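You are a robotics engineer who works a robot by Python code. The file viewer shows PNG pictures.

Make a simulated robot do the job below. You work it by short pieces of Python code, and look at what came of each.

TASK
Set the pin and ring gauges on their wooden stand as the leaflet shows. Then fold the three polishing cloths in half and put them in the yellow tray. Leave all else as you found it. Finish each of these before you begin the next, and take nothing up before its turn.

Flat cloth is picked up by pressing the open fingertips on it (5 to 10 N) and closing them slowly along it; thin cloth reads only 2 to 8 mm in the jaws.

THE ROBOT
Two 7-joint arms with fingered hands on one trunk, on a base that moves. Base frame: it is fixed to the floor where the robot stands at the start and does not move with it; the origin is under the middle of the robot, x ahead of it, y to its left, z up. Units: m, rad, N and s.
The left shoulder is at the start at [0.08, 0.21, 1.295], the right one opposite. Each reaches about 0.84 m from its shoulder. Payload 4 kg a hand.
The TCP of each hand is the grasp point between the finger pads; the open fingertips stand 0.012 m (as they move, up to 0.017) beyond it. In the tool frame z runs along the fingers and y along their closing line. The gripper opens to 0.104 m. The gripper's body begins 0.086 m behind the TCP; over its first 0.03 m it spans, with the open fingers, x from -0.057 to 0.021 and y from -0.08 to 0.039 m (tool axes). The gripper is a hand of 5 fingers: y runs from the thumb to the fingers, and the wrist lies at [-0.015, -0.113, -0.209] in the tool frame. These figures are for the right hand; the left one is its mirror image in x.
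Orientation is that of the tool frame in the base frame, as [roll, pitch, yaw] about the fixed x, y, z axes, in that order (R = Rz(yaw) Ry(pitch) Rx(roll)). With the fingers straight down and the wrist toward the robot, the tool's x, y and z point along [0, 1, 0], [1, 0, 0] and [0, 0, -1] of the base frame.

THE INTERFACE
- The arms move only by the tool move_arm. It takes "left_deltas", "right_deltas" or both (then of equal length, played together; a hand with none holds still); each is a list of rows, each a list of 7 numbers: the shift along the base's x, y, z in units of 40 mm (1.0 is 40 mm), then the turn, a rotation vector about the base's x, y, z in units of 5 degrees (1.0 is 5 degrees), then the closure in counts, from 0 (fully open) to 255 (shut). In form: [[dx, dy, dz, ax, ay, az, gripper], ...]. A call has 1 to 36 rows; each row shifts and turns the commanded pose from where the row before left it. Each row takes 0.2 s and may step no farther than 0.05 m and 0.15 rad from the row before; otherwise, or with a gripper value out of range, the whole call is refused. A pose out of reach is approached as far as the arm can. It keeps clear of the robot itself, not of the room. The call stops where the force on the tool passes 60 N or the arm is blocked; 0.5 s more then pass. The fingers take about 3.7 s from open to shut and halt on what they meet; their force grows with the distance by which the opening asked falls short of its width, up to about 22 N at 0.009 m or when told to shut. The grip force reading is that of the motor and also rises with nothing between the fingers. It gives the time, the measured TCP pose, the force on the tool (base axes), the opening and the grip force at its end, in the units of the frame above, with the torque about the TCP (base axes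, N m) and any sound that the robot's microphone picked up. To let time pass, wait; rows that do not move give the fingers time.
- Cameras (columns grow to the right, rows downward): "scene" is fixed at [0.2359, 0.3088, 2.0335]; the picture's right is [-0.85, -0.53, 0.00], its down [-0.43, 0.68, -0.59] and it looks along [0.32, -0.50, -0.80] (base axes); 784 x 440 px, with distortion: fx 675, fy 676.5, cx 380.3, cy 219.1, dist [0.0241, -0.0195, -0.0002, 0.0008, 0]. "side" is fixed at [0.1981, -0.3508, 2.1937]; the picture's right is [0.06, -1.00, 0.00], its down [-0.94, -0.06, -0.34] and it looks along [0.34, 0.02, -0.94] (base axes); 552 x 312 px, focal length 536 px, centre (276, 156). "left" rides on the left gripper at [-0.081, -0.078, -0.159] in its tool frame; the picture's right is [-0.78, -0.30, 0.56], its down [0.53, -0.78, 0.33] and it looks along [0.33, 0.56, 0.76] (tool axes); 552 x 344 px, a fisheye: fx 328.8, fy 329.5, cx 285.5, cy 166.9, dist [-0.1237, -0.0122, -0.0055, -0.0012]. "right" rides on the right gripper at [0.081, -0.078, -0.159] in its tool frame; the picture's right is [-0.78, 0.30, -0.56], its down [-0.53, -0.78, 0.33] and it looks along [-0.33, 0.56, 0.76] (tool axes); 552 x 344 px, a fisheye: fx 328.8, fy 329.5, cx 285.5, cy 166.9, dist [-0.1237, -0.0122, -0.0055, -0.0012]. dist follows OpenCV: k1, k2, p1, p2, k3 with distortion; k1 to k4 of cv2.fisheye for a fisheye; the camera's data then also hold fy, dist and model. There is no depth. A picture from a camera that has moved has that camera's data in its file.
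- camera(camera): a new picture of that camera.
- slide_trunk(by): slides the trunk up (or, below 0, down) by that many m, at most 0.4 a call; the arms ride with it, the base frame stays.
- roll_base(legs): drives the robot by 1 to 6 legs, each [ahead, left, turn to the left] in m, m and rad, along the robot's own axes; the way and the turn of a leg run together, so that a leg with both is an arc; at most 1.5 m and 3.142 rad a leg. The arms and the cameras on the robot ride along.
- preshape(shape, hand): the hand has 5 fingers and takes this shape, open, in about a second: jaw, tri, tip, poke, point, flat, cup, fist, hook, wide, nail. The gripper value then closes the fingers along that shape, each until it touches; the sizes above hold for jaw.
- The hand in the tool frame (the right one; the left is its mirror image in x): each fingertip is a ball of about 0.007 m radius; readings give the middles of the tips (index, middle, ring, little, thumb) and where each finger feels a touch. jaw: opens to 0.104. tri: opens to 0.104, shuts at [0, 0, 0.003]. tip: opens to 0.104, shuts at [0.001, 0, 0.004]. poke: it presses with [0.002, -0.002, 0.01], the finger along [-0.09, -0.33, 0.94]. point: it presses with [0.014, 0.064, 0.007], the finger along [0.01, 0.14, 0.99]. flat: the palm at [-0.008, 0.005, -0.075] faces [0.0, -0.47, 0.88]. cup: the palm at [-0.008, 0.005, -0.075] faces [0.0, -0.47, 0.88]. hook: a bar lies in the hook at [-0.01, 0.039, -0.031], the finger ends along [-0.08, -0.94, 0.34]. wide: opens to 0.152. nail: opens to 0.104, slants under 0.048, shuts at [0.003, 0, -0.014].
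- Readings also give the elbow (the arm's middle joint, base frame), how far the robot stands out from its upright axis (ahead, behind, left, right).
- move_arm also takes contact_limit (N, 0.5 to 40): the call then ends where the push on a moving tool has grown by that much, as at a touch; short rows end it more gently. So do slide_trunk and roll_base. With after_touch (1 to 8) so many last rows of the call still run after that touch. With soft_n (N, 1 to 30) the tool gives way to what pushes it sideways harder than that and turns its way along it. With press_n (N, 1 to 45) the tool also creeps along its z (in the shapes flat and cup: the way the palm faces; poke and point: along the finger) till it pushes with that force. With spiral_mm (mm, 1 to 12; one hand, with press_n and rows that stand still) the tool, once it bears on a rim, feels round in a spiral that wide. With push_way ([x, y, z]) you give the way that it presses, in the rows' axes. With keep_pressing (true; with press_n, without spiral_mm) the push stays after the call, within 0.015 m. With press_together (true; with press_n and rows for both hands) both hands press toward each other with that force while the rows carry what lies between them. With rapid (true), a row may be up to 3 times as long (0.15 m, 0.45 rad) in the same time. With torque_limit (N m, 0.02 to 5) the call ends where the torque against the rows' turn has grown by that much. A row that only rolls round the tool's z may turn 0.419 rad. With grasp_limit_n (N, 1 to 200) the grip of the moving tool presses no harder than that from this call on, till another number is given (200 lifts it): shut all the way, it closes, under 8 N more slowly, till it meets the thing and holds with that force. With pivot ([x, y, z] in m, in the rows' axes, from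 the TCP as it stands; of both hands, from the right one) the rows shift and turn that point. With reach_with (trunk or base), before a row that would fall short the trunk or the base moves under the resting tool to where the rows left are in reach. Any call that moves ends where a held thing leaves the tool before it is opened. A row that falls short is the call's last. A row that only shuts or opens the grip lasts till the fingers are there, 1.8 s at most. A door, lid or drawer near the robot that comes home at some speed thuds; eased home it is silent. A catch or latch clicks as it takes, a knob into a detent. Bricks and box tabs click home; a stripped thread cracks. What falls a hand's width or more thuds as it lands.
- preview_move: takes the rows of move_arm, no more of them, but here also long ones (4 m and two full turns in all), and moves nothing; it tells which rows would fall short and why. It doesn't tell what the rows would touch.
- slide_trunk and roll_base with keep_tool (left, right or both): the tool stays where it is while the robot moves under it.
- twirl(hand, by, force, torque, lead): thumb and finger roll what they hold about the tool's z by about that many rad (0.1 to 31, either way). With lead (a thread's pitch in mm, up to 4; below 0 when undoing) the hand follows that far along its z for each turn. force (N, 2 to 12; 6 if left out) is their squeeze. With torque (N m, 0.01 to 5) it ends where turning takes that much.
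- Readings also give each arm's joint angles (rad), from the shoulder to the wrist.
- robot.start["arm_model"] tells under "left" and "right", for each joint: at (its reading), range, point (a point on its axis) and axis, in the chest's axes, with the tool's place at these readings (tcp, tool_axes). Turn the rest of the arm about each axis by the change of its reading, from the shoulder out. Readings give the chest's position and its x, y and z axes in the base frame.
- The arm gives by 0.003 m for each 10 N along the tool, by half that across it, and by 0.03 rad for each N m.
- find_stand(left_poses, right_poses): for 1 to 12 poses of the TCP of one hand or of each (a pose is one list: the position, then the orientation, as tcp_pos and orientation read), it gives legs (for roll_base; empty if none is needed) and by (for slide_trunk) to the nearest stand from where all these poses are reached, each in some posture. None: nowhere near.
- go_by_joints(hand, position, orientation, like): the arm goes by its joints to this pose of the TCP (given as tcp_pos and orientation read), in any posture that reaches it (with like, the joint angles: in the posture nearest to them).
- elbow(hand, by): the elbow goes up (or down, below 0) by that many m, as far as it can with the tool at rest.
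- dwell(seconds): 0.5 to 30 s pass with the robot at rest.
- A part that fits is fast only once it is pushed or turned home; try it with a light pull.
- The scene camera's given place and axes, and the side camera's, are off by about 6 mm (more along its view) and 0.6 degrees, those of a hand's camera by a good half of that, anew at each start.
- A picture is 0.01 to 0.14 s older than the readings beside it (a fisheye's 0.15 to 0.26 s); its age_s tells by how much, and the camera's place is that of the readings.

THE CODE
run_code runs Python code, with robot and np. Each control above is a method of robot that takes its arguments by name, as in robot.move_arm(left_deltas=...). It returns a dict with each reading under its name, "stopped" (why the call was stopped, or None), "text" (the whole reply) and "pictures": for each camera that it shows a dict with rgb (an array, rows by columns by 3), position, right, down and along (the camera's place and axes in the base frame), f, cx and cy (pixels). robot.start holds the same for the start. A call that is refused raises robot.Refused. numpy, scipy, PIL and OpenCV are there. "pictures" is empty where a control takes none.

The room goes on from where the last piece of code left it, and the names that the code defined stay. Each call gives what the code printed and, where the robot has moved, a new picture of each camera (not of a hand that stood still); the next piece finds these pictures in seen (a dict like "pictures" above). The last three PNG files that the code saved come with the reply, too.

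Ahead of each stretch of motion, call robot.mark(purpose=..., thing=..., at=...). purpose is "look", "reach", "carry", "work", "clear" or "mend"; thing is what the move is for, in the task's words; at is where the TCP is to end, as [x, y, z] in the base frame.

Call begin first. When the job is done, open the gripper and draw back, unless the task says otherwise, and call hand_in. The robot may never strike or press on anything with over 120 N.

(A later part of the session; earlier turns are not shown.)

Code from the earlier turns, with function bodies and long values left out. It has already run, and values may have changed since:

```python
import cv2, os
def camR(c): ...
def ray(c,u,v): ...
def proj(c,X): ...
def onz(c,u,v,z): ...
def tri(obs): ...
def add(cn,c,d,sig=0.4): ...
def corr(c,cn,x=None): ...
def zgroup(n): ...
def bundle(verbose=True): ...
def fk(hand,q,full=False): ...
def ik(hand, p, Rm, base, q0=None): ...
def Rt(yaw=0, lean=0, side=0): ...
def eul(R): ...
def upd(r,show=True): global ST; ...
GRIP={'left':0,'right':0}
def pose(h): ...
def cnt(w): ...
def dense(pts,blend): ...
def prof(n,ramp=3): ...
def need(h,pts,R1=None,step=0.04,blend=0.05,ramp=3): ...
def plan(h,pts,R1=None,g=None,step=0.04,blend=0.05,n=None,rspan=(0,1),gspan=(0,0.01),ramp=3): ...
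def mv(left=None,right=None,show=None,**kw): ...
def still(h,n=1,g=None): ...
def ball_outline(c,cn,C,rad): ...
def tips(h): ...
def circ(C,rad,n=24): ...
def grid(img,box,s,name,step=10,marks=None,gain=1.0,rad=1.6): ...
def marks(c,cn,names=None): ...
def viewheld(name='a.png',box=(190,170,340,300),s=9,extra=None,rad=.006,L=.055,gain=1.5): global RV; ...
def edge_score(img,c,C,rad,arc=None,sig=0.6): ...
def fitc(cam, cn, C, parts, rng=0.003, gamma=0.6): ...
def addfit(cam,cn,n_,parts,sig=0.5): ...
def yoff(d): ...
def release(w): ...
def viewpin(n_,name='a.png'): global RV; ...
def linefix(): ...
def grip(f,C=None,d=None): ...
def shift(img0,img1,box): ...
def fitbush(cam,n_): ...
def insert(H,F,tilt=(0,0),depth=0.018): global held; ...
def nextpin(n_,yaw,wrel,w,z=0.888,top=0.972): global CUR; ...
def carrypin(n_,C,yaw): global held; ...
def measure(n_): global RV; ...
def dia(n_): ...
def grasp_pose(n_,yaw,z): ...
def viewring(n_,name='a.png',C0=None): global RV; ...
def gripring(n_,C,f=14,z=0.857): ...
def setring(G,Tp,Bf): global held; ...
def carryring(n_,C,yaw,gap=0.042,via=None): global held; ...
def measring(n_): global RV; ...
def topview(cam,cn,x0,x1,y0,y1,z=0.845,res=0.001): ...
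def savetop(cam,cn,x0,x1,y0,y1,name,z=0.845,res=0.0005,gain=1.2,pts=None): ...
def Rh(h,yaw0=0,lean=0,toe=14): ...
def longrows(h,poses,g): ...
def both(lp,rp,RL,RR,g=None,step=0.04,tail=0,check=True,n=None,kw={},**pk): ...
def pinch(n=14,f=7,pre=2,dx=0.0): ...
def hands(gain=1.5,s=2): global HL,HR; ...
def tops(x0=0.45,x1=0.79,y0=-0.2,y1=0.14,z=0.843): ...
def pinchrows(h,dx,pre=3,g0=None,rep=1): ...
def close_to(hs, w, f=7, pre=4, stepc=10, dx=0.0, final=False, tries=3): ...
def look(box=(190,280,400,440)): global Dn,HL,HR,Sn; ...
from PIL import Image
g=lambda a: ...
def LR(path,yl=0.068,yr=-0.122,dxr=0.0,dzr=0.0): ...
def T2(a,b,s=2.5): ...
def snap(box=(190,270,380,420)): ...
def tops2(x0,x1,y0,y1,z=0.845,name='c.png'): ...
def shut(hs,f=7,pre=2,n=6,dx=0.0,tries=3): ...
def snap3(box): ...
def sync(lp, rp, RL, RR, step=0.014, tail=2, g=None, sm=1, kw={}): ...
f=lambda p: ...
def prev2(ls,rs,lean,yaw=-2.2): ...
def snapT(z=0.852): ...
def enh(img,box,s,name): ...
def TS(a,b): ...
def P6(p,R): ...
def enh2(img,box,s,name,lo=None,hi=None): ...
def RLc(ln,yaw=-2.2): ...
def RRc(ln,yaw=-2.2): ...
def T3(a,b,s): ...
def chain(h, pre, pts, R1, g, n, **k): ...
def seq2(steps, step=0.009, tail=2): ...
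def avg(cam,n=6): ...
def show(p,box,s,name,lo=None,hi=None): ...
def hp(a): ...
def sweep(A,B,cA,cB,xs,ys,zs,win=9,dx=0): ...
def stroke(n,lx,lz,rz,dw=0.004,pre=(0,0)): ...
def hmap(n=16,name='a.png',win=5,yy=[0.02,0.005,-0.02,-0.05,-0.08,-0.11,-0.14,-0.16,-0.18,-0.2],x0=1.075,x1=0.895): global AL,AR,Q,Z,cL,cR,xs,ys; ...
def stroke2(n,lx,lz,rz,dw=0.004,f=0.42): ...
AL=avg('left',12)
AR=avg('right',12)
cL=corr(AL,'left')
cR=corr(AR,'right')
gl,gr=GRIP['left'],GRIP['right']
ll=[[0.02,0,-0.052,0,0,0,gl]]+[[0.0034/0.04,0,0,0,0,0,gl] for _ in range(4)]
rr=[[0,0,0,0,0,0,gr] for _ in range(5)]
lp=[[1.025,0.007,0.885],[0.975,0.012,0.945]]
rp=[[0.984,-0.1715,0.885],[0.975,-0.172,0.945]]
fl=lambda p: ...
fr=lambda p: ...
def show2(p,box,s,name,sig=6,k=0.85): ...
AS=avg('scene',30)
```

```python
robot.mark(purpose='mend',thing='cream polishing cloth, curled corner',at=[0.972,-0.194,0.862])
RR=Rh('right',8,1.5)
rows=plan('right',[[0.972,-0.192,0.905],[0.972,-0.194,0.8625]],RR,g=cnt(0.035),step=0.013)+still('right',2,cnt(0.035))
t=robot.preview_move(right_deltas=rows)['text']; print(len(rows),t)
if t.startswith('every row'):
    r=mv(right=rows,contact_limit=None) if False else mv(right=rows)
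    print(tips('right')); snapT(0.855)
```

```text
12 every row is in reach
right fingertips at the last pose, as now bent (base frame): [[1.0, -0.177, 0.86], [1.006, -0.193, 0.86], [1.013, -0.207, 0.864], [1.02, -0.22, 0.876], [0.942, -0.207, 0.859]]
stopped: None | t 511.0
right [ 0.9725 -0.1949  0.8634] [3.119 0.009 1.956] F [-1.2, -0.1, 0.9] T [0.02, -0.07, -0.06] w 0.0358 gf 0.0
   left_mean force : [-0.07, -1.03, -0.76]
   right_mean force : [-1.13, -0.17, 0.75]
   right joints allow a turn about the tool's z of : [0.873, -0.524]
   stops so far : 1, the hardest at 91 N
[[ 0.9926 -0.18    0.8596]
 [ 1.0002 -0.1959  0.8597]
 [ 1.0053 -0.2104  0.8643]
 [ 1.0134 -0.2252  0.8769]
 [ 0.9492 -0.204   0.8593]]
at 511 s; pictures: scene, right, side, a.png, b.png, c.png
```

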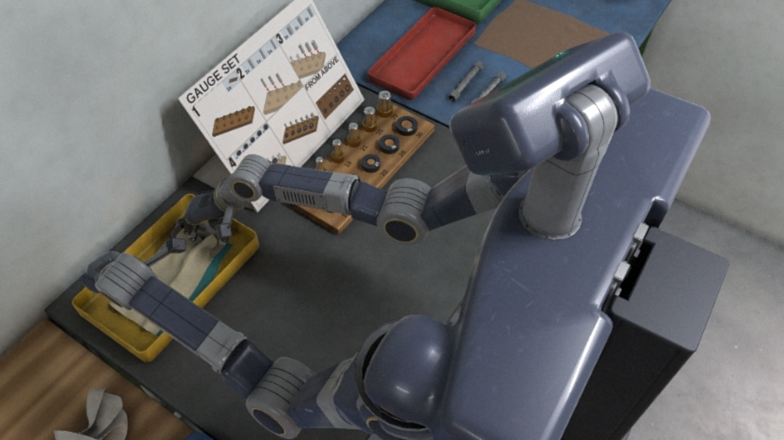

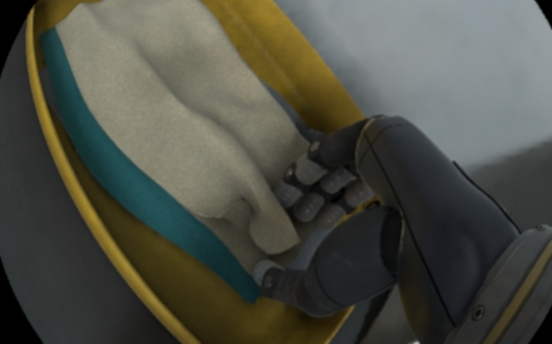

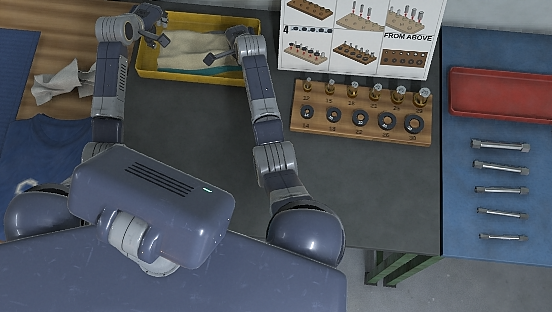

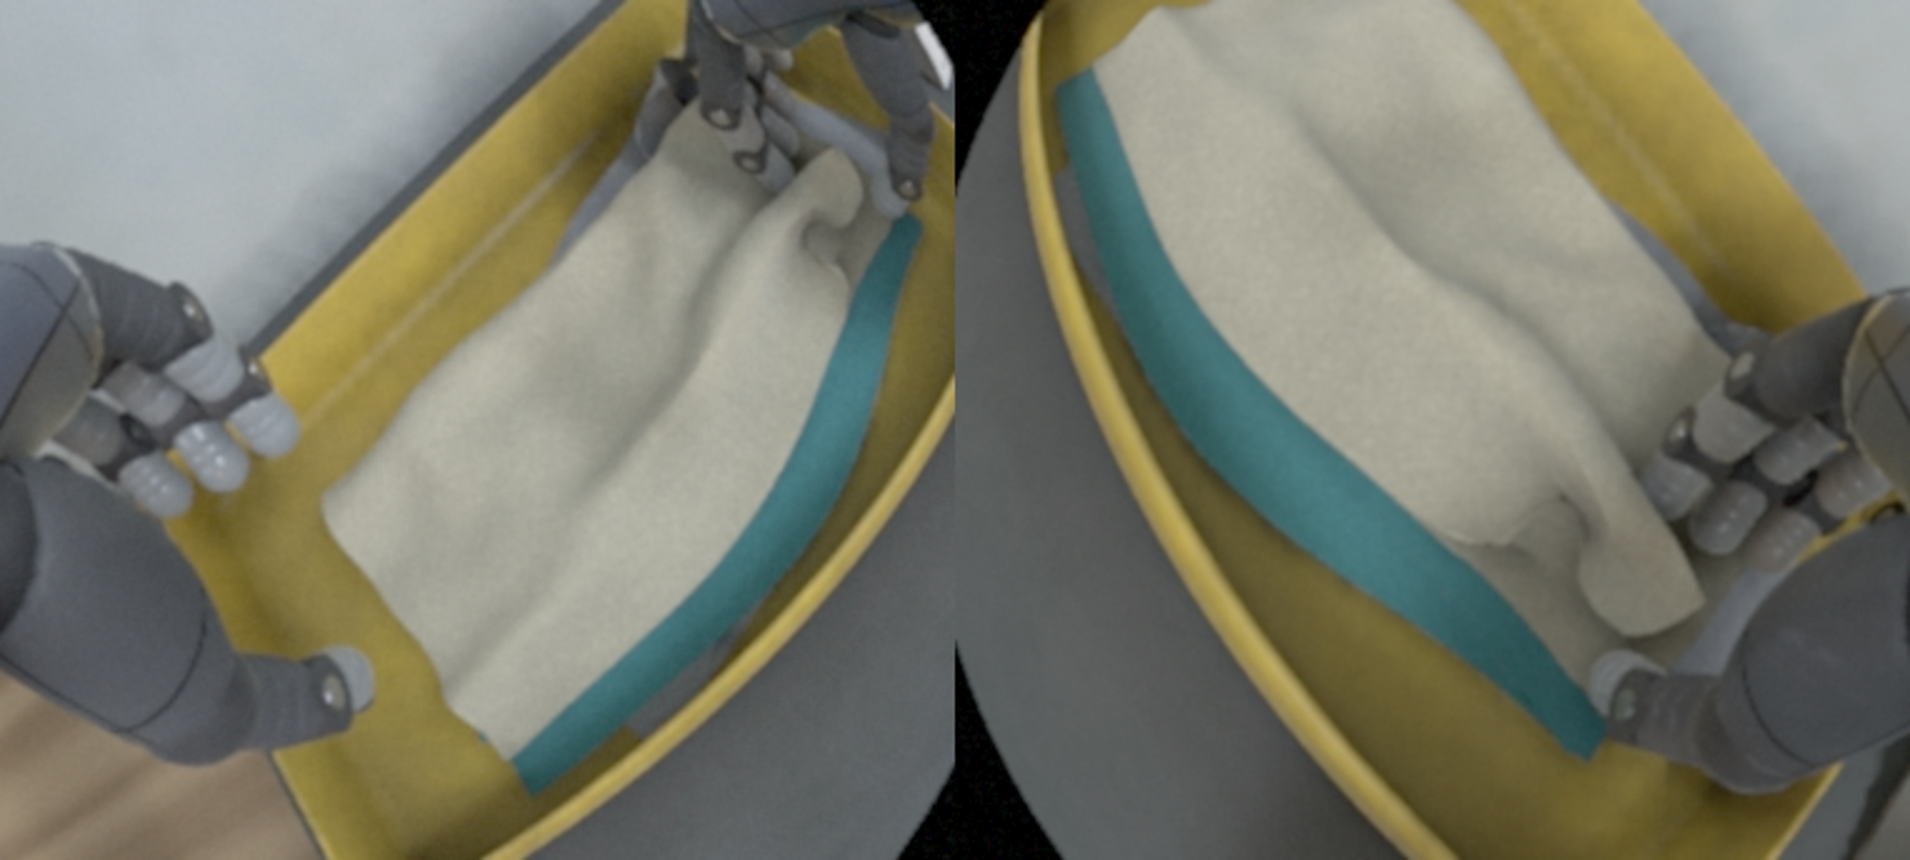

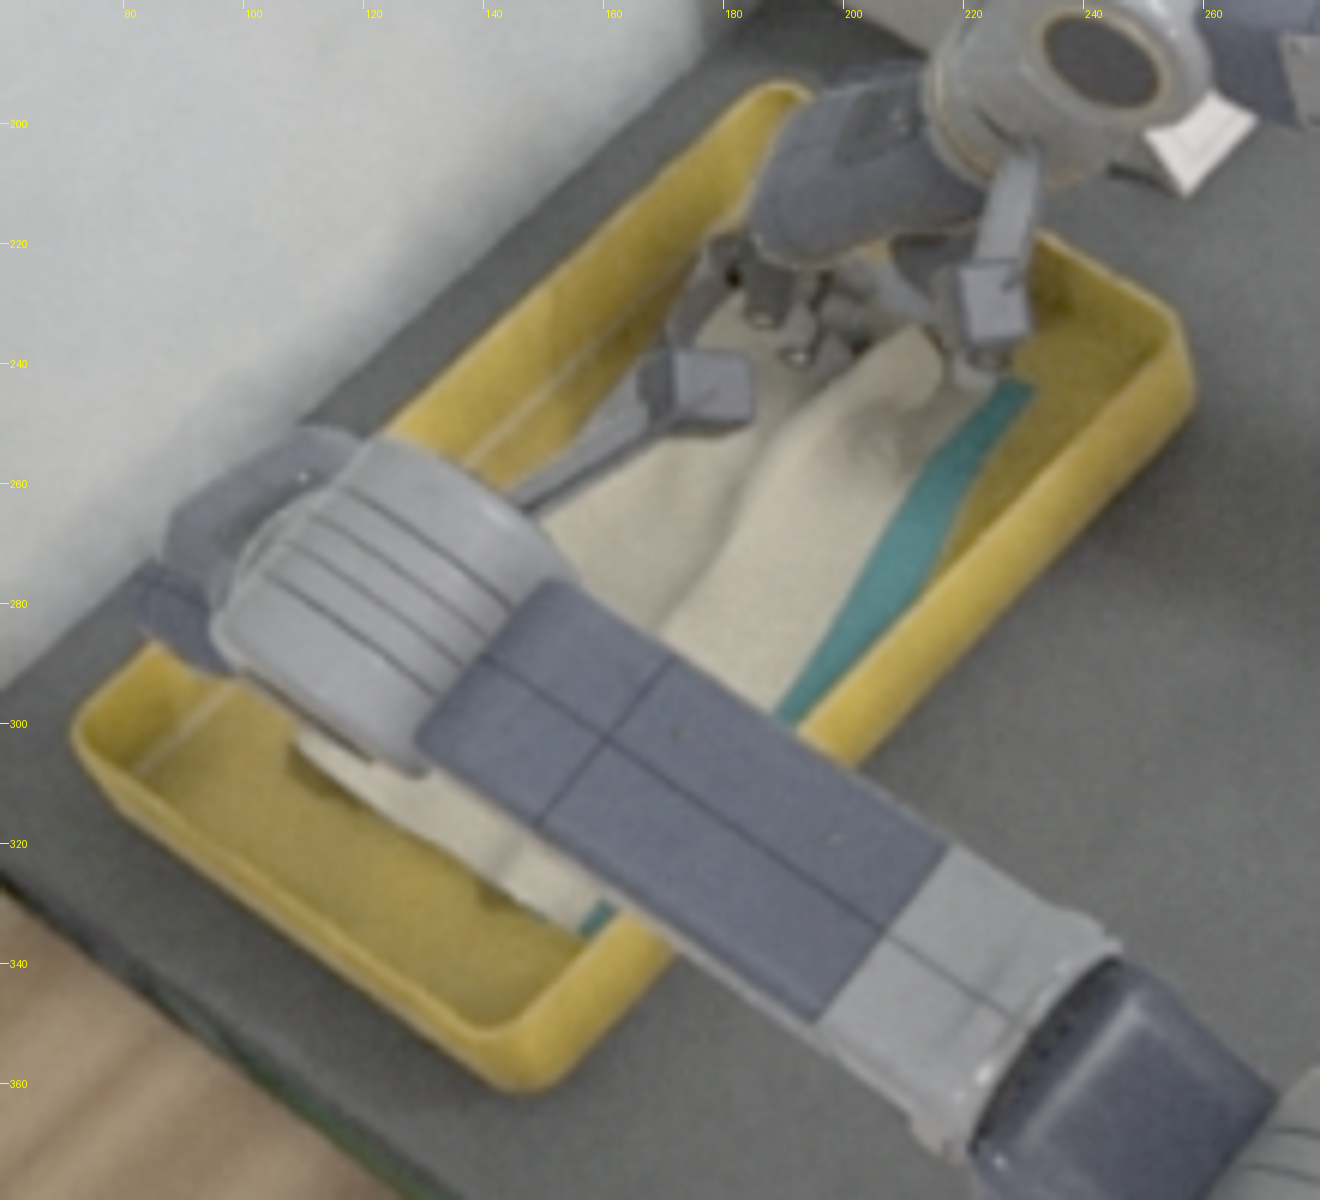

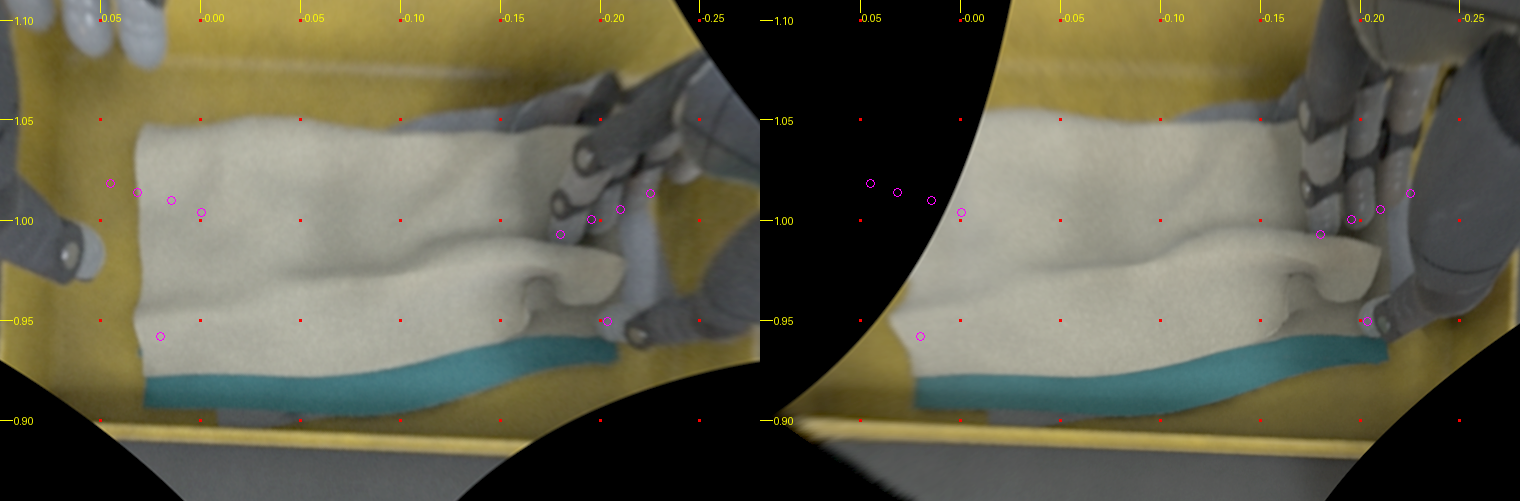

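```python
AL=avg('left',16); AR=avg('right',24); cL=corr(AL,'left'); cR=corr(AR,'right')
show(AR,(180,160,330,310),8,'a.png',lo=30); show2(AR,(180,160,330,310),8,'b.png',sig=4)
print(tri([(cL,(835+425)/2.5,148/2.5),(cR,(1703-955)/2.5,603/2.5)]))
```

```text
(array([ 0.9754, -0.205 ,  0.8663]), array([1.89, 2.8 ]))
at 511 s; pictures: a.png, b.png
```

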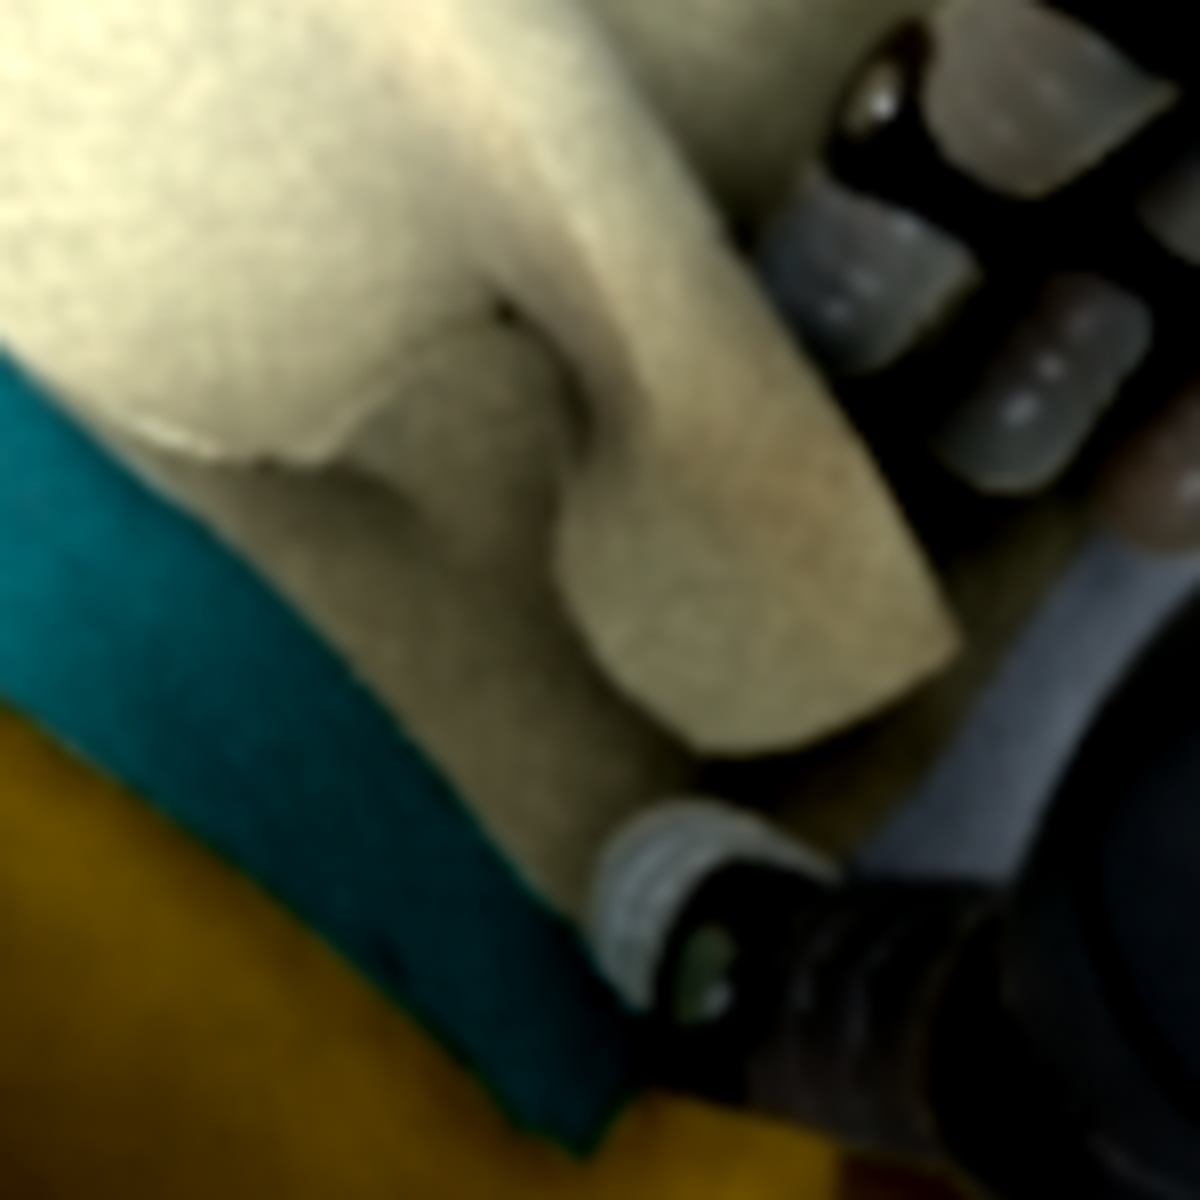

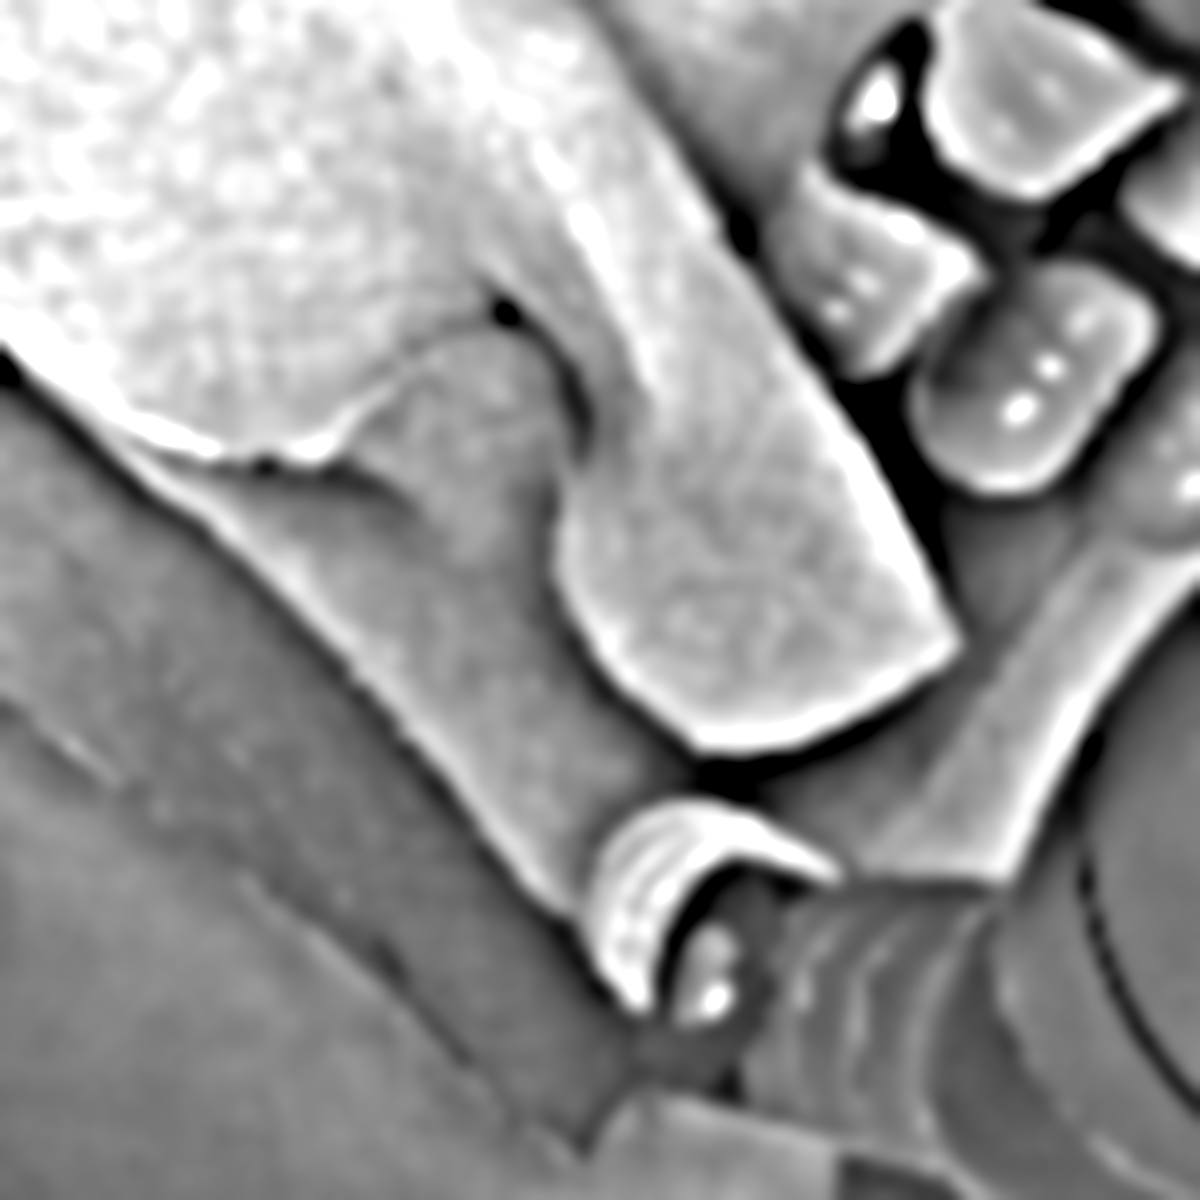

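```python
rows=[[0,0.1,-0.03,0,0,0,cnt(0.03)],[0,0.04,0,0,0,0,cnt(0.024)],[0,0,0,0,0,0,255]]
r=mv(right=rows)
print(tips('right'),r['right_grasp_force'],r['right_gripper_width']); snapT(0.855)
```

```text
stopped: None | t 512.3
right [ 0.9723 -0.1894  0.8618] [3.119 0.011 1.956] F [-1.3, 0.0, 0.2] T [0.1, -0.24, 0.02] w 0.0181 gf 22.0
   right joints allow a turn about the tool's z of : [0.873, -0.524]
   stops so far : 1, the hardest at 91 N
[[ 0.9823 -0.1799  0.8602]
 [ 0.9891 -0.1949  0.86  ]
 [ 0.995  -0.2089  0.8625]
 [ 1.0041 -0.2228  0.8753]
 [ 0.971  -0.1878  0.8652]] 22.0 0.0181
at 513 s; pictures: scene, right, side, a.png, b.png, c.png
```

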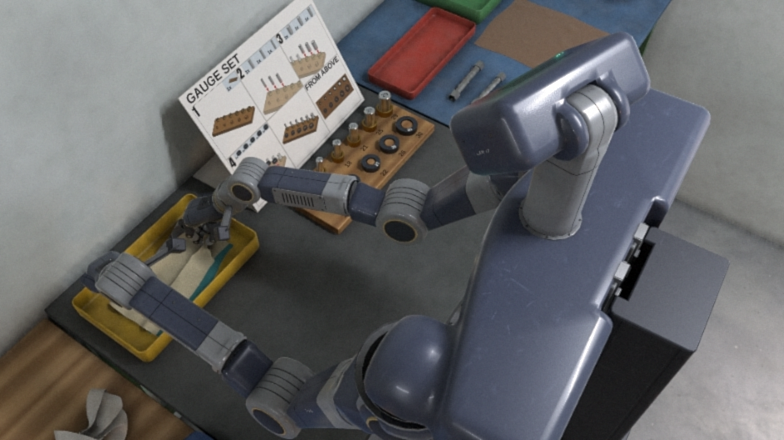

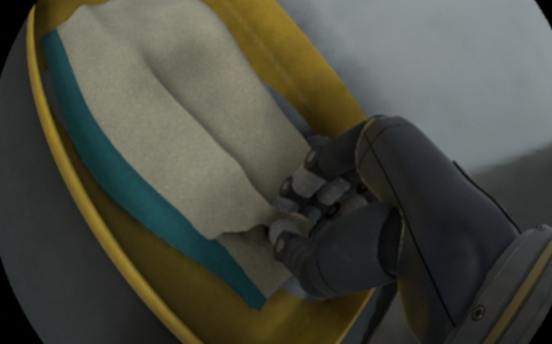

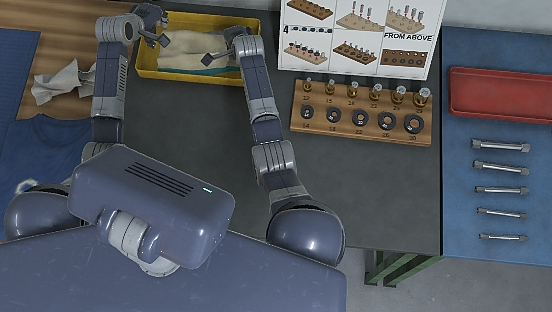

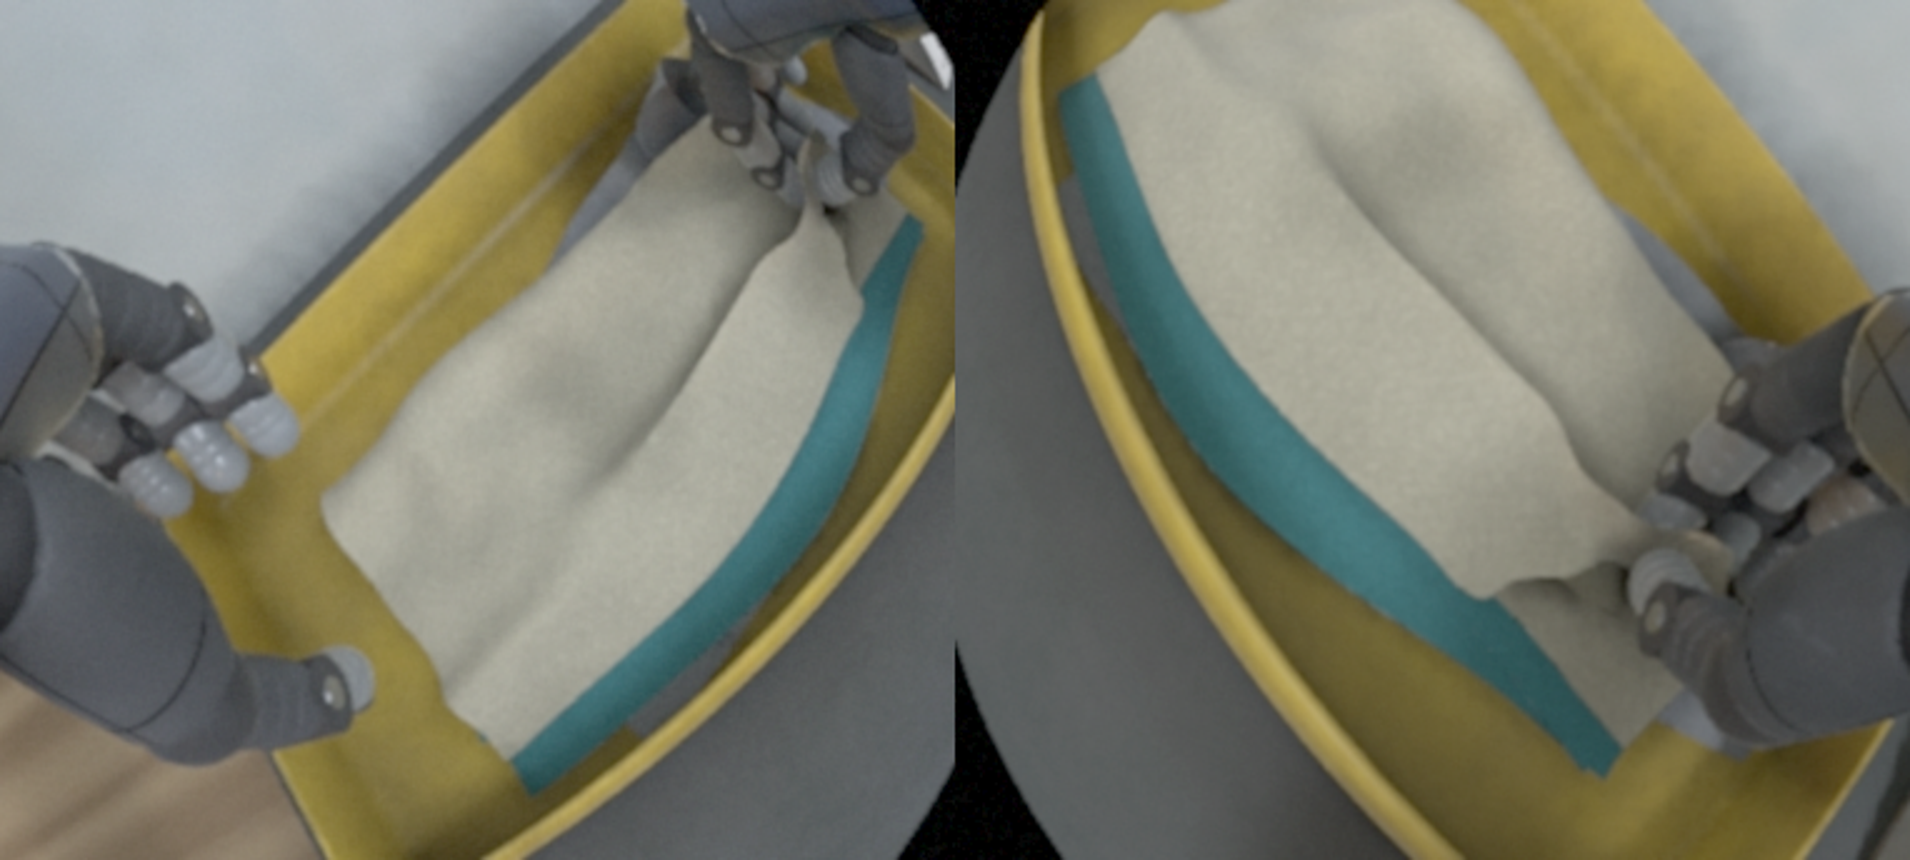

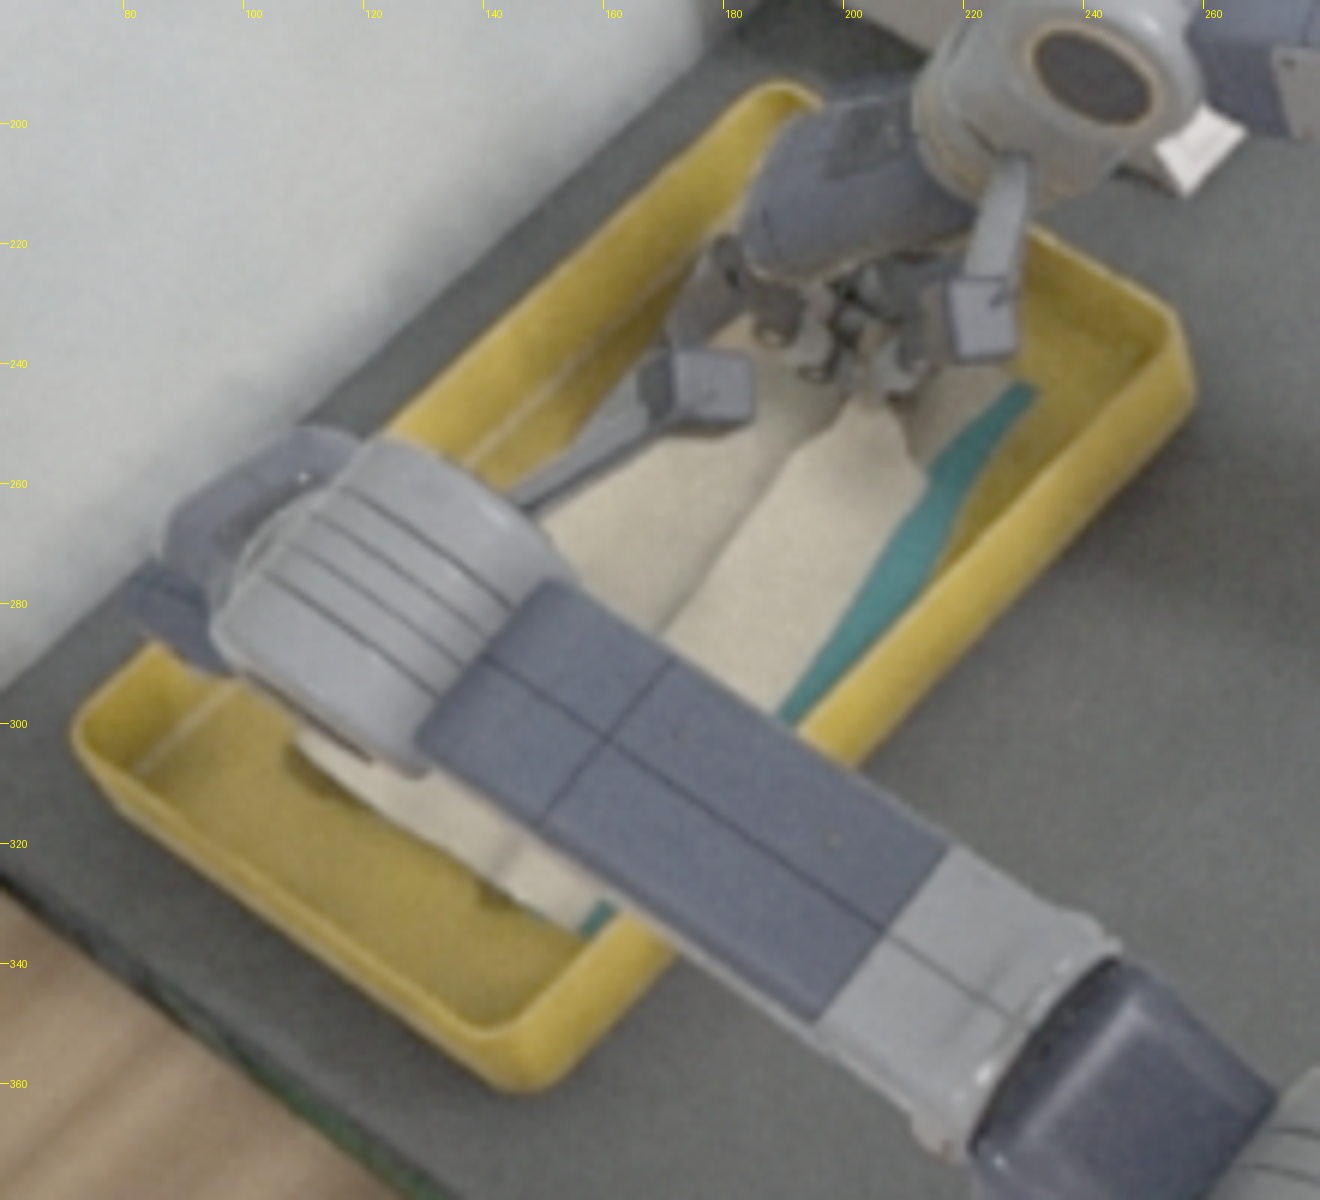

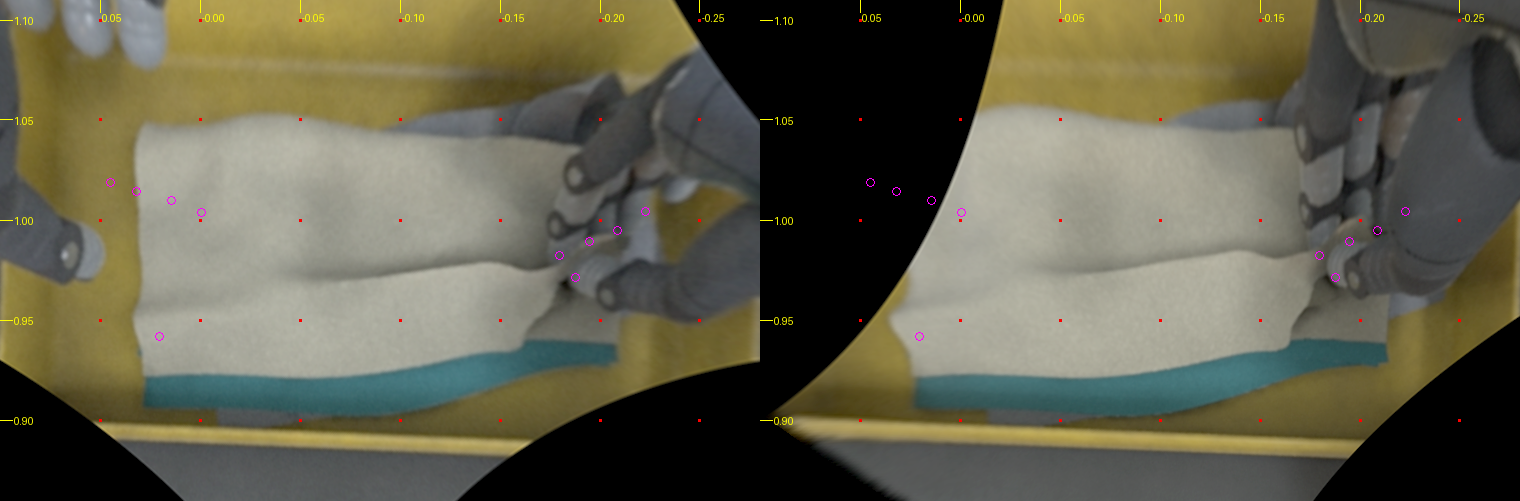

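```python
robot.mark(purpose='mend',thing='cream polishing cloth, unfold the corner',at=[0.974,-0.199,0.897])
rows=[[0,-0.02,0.08,0,0,0,255],[0.01,-0.05,0.18,0,0,0,255],[0.01,-0.06,0.22,0,0,0,255],[0.01,-0.06,0.22,0,0,0,255],[0.01,-0.04,0.18,0,0,0,255]]+still('right',2,255)
r=mv(right=rows)
print(tips('right'),r['right_grasp_force'],r['right_gripper_width']); snapT(0.855)
```

```text
stopped: None | t 514.5
right [ 0.9736 -0.1984  0.8968] [3.119 0.011 1.956] F [0.1, 1.6, 1.6] T [-0.26, 0.06, -0.25] w 0.0046 gf 22.4
   left_mean force : [-0.08, -1.02, -0.73]
   right_mean force : [0.04, 1.49, 1.61]
   right joints allow a turn about the tool's z of : [1.047, -0.698]
   stops so far : 1, the hardest at 91 N
[[ 0.9826 -0.1868  0.8916]
 [ 0.985  -0.2064  0.8948]
 [ 0.9883 -0.2211  0.897 ]
 [ 0.9952 -0.2354  0.9104]
 [ 0.9729 -0.195   0.8978]] 22.4 0.0046
at 515 s; pictures: scene, right, side, a.png, b.png, c.png
```

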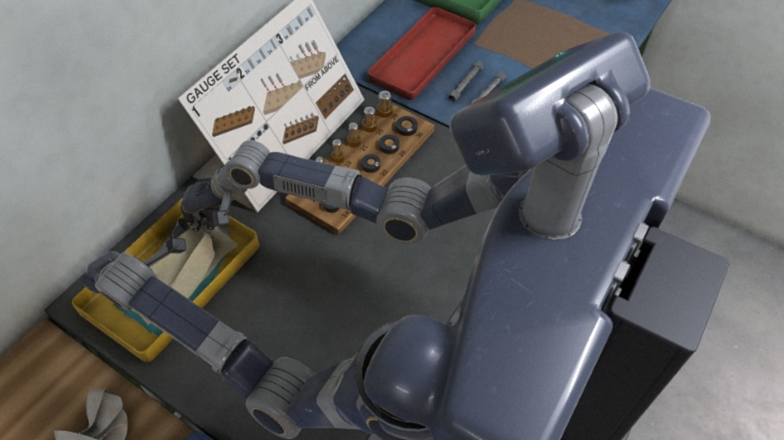

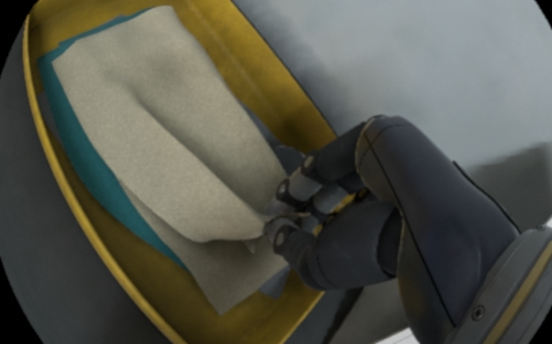

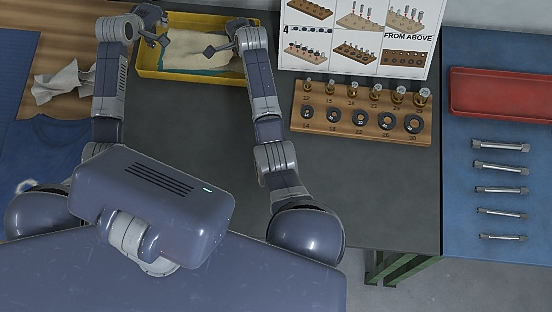

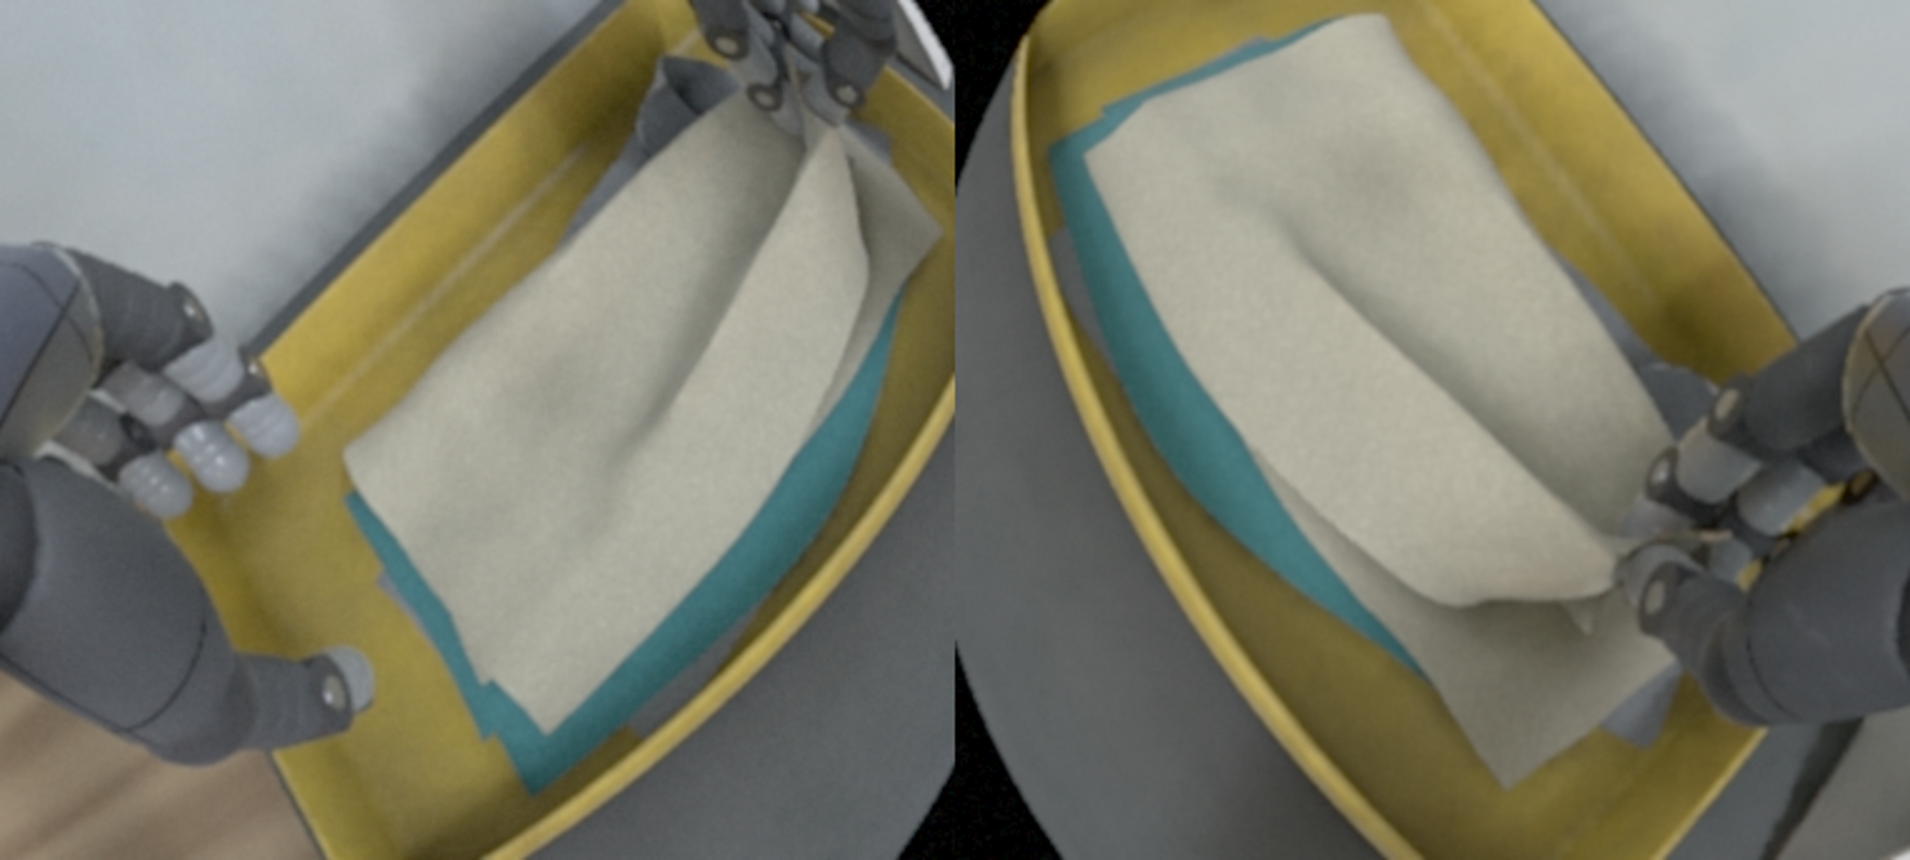

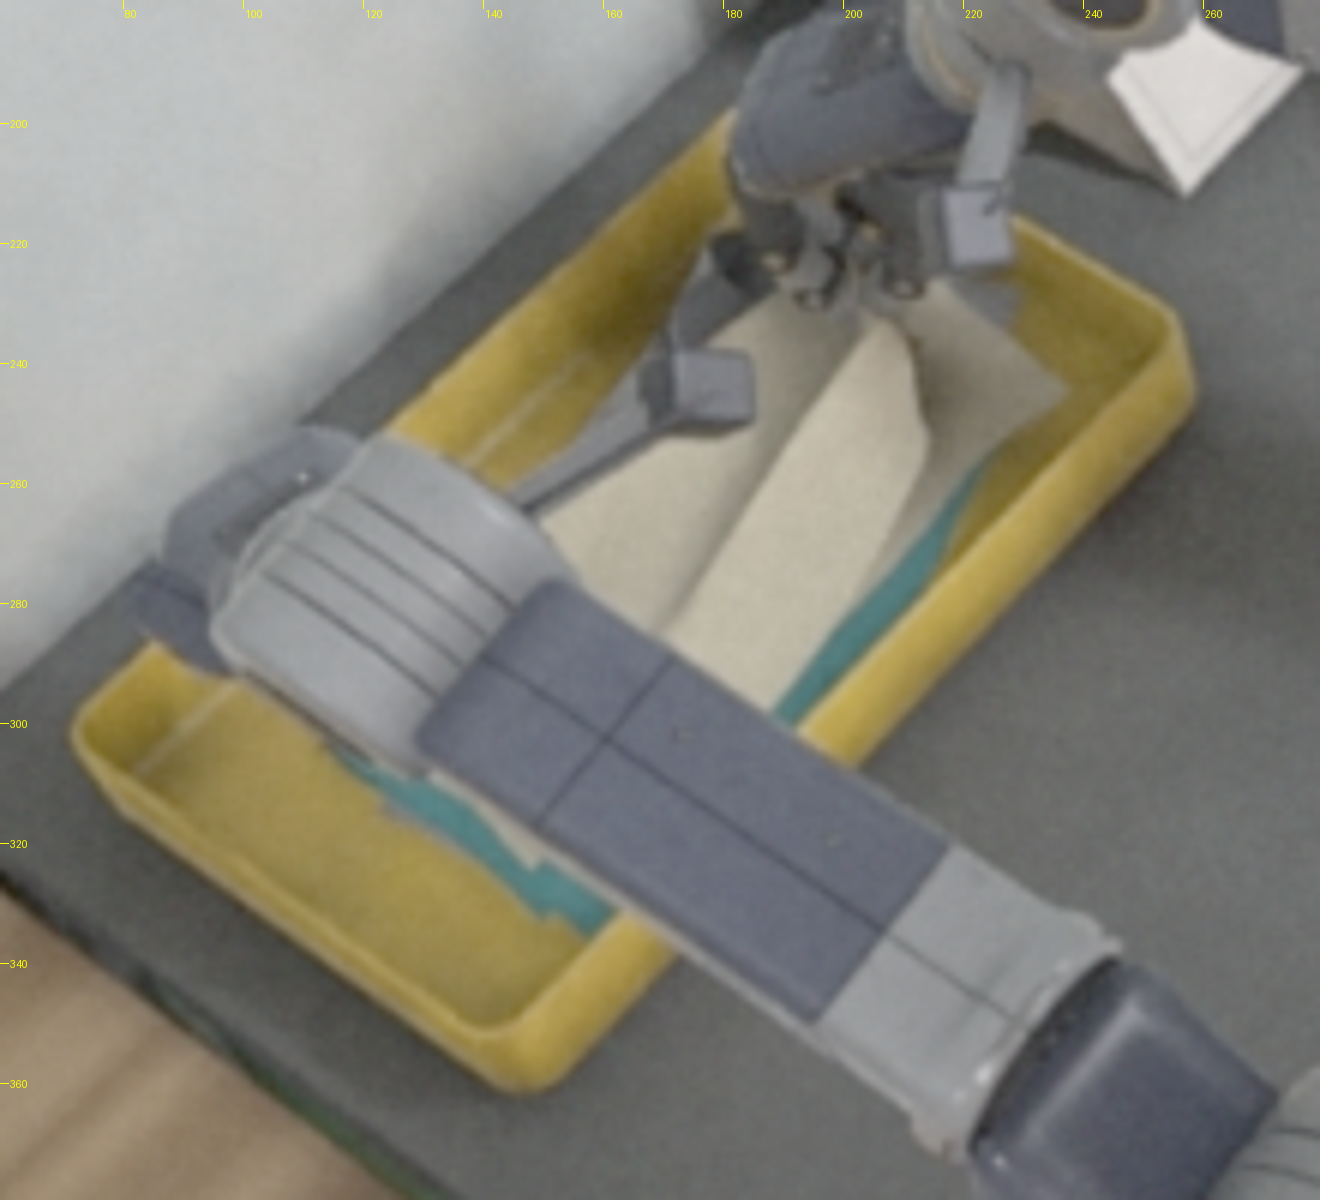

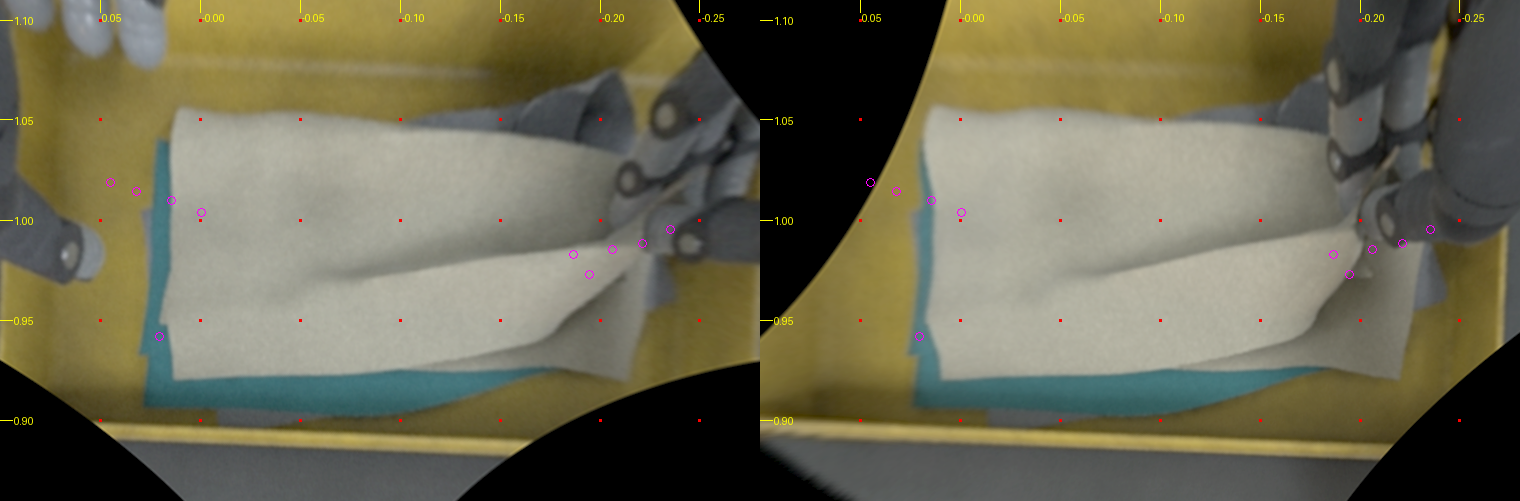

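```python
AL=avg('left',16); AR=avg('right',24); AS=avg('scene',20); cL=corr(AL,'left'); cR=corr(AR,'right')
show(AR,(180,170,330,320),8,'a.png',lo=30); show(AL,(455,0,552,140),9,'b.png',lo=30); show(AS,(175,205,250,275),14,'c.png',lo=30)
print(TS((940,232),(1507,787)), TS((868,275),(1455,605)), TS((550,735),(1085,153)),TS((483,683),(1143,102)))
```

```text
(array([ 0.9259, -0.2258,  0.8355]), array([0.47, 0.61])) (array([ 0.9453, -0.1743,  0.8496]), array([3.44, 4.33])) (array([0.9217, 0.0138, 0.8495]), array([1.08, 0.99])) (array([0.9506, 0.021 , 0.8505]), array([0.4 , 0.34]))
at 515 s; pictures: a.png, b.png, c.png
```

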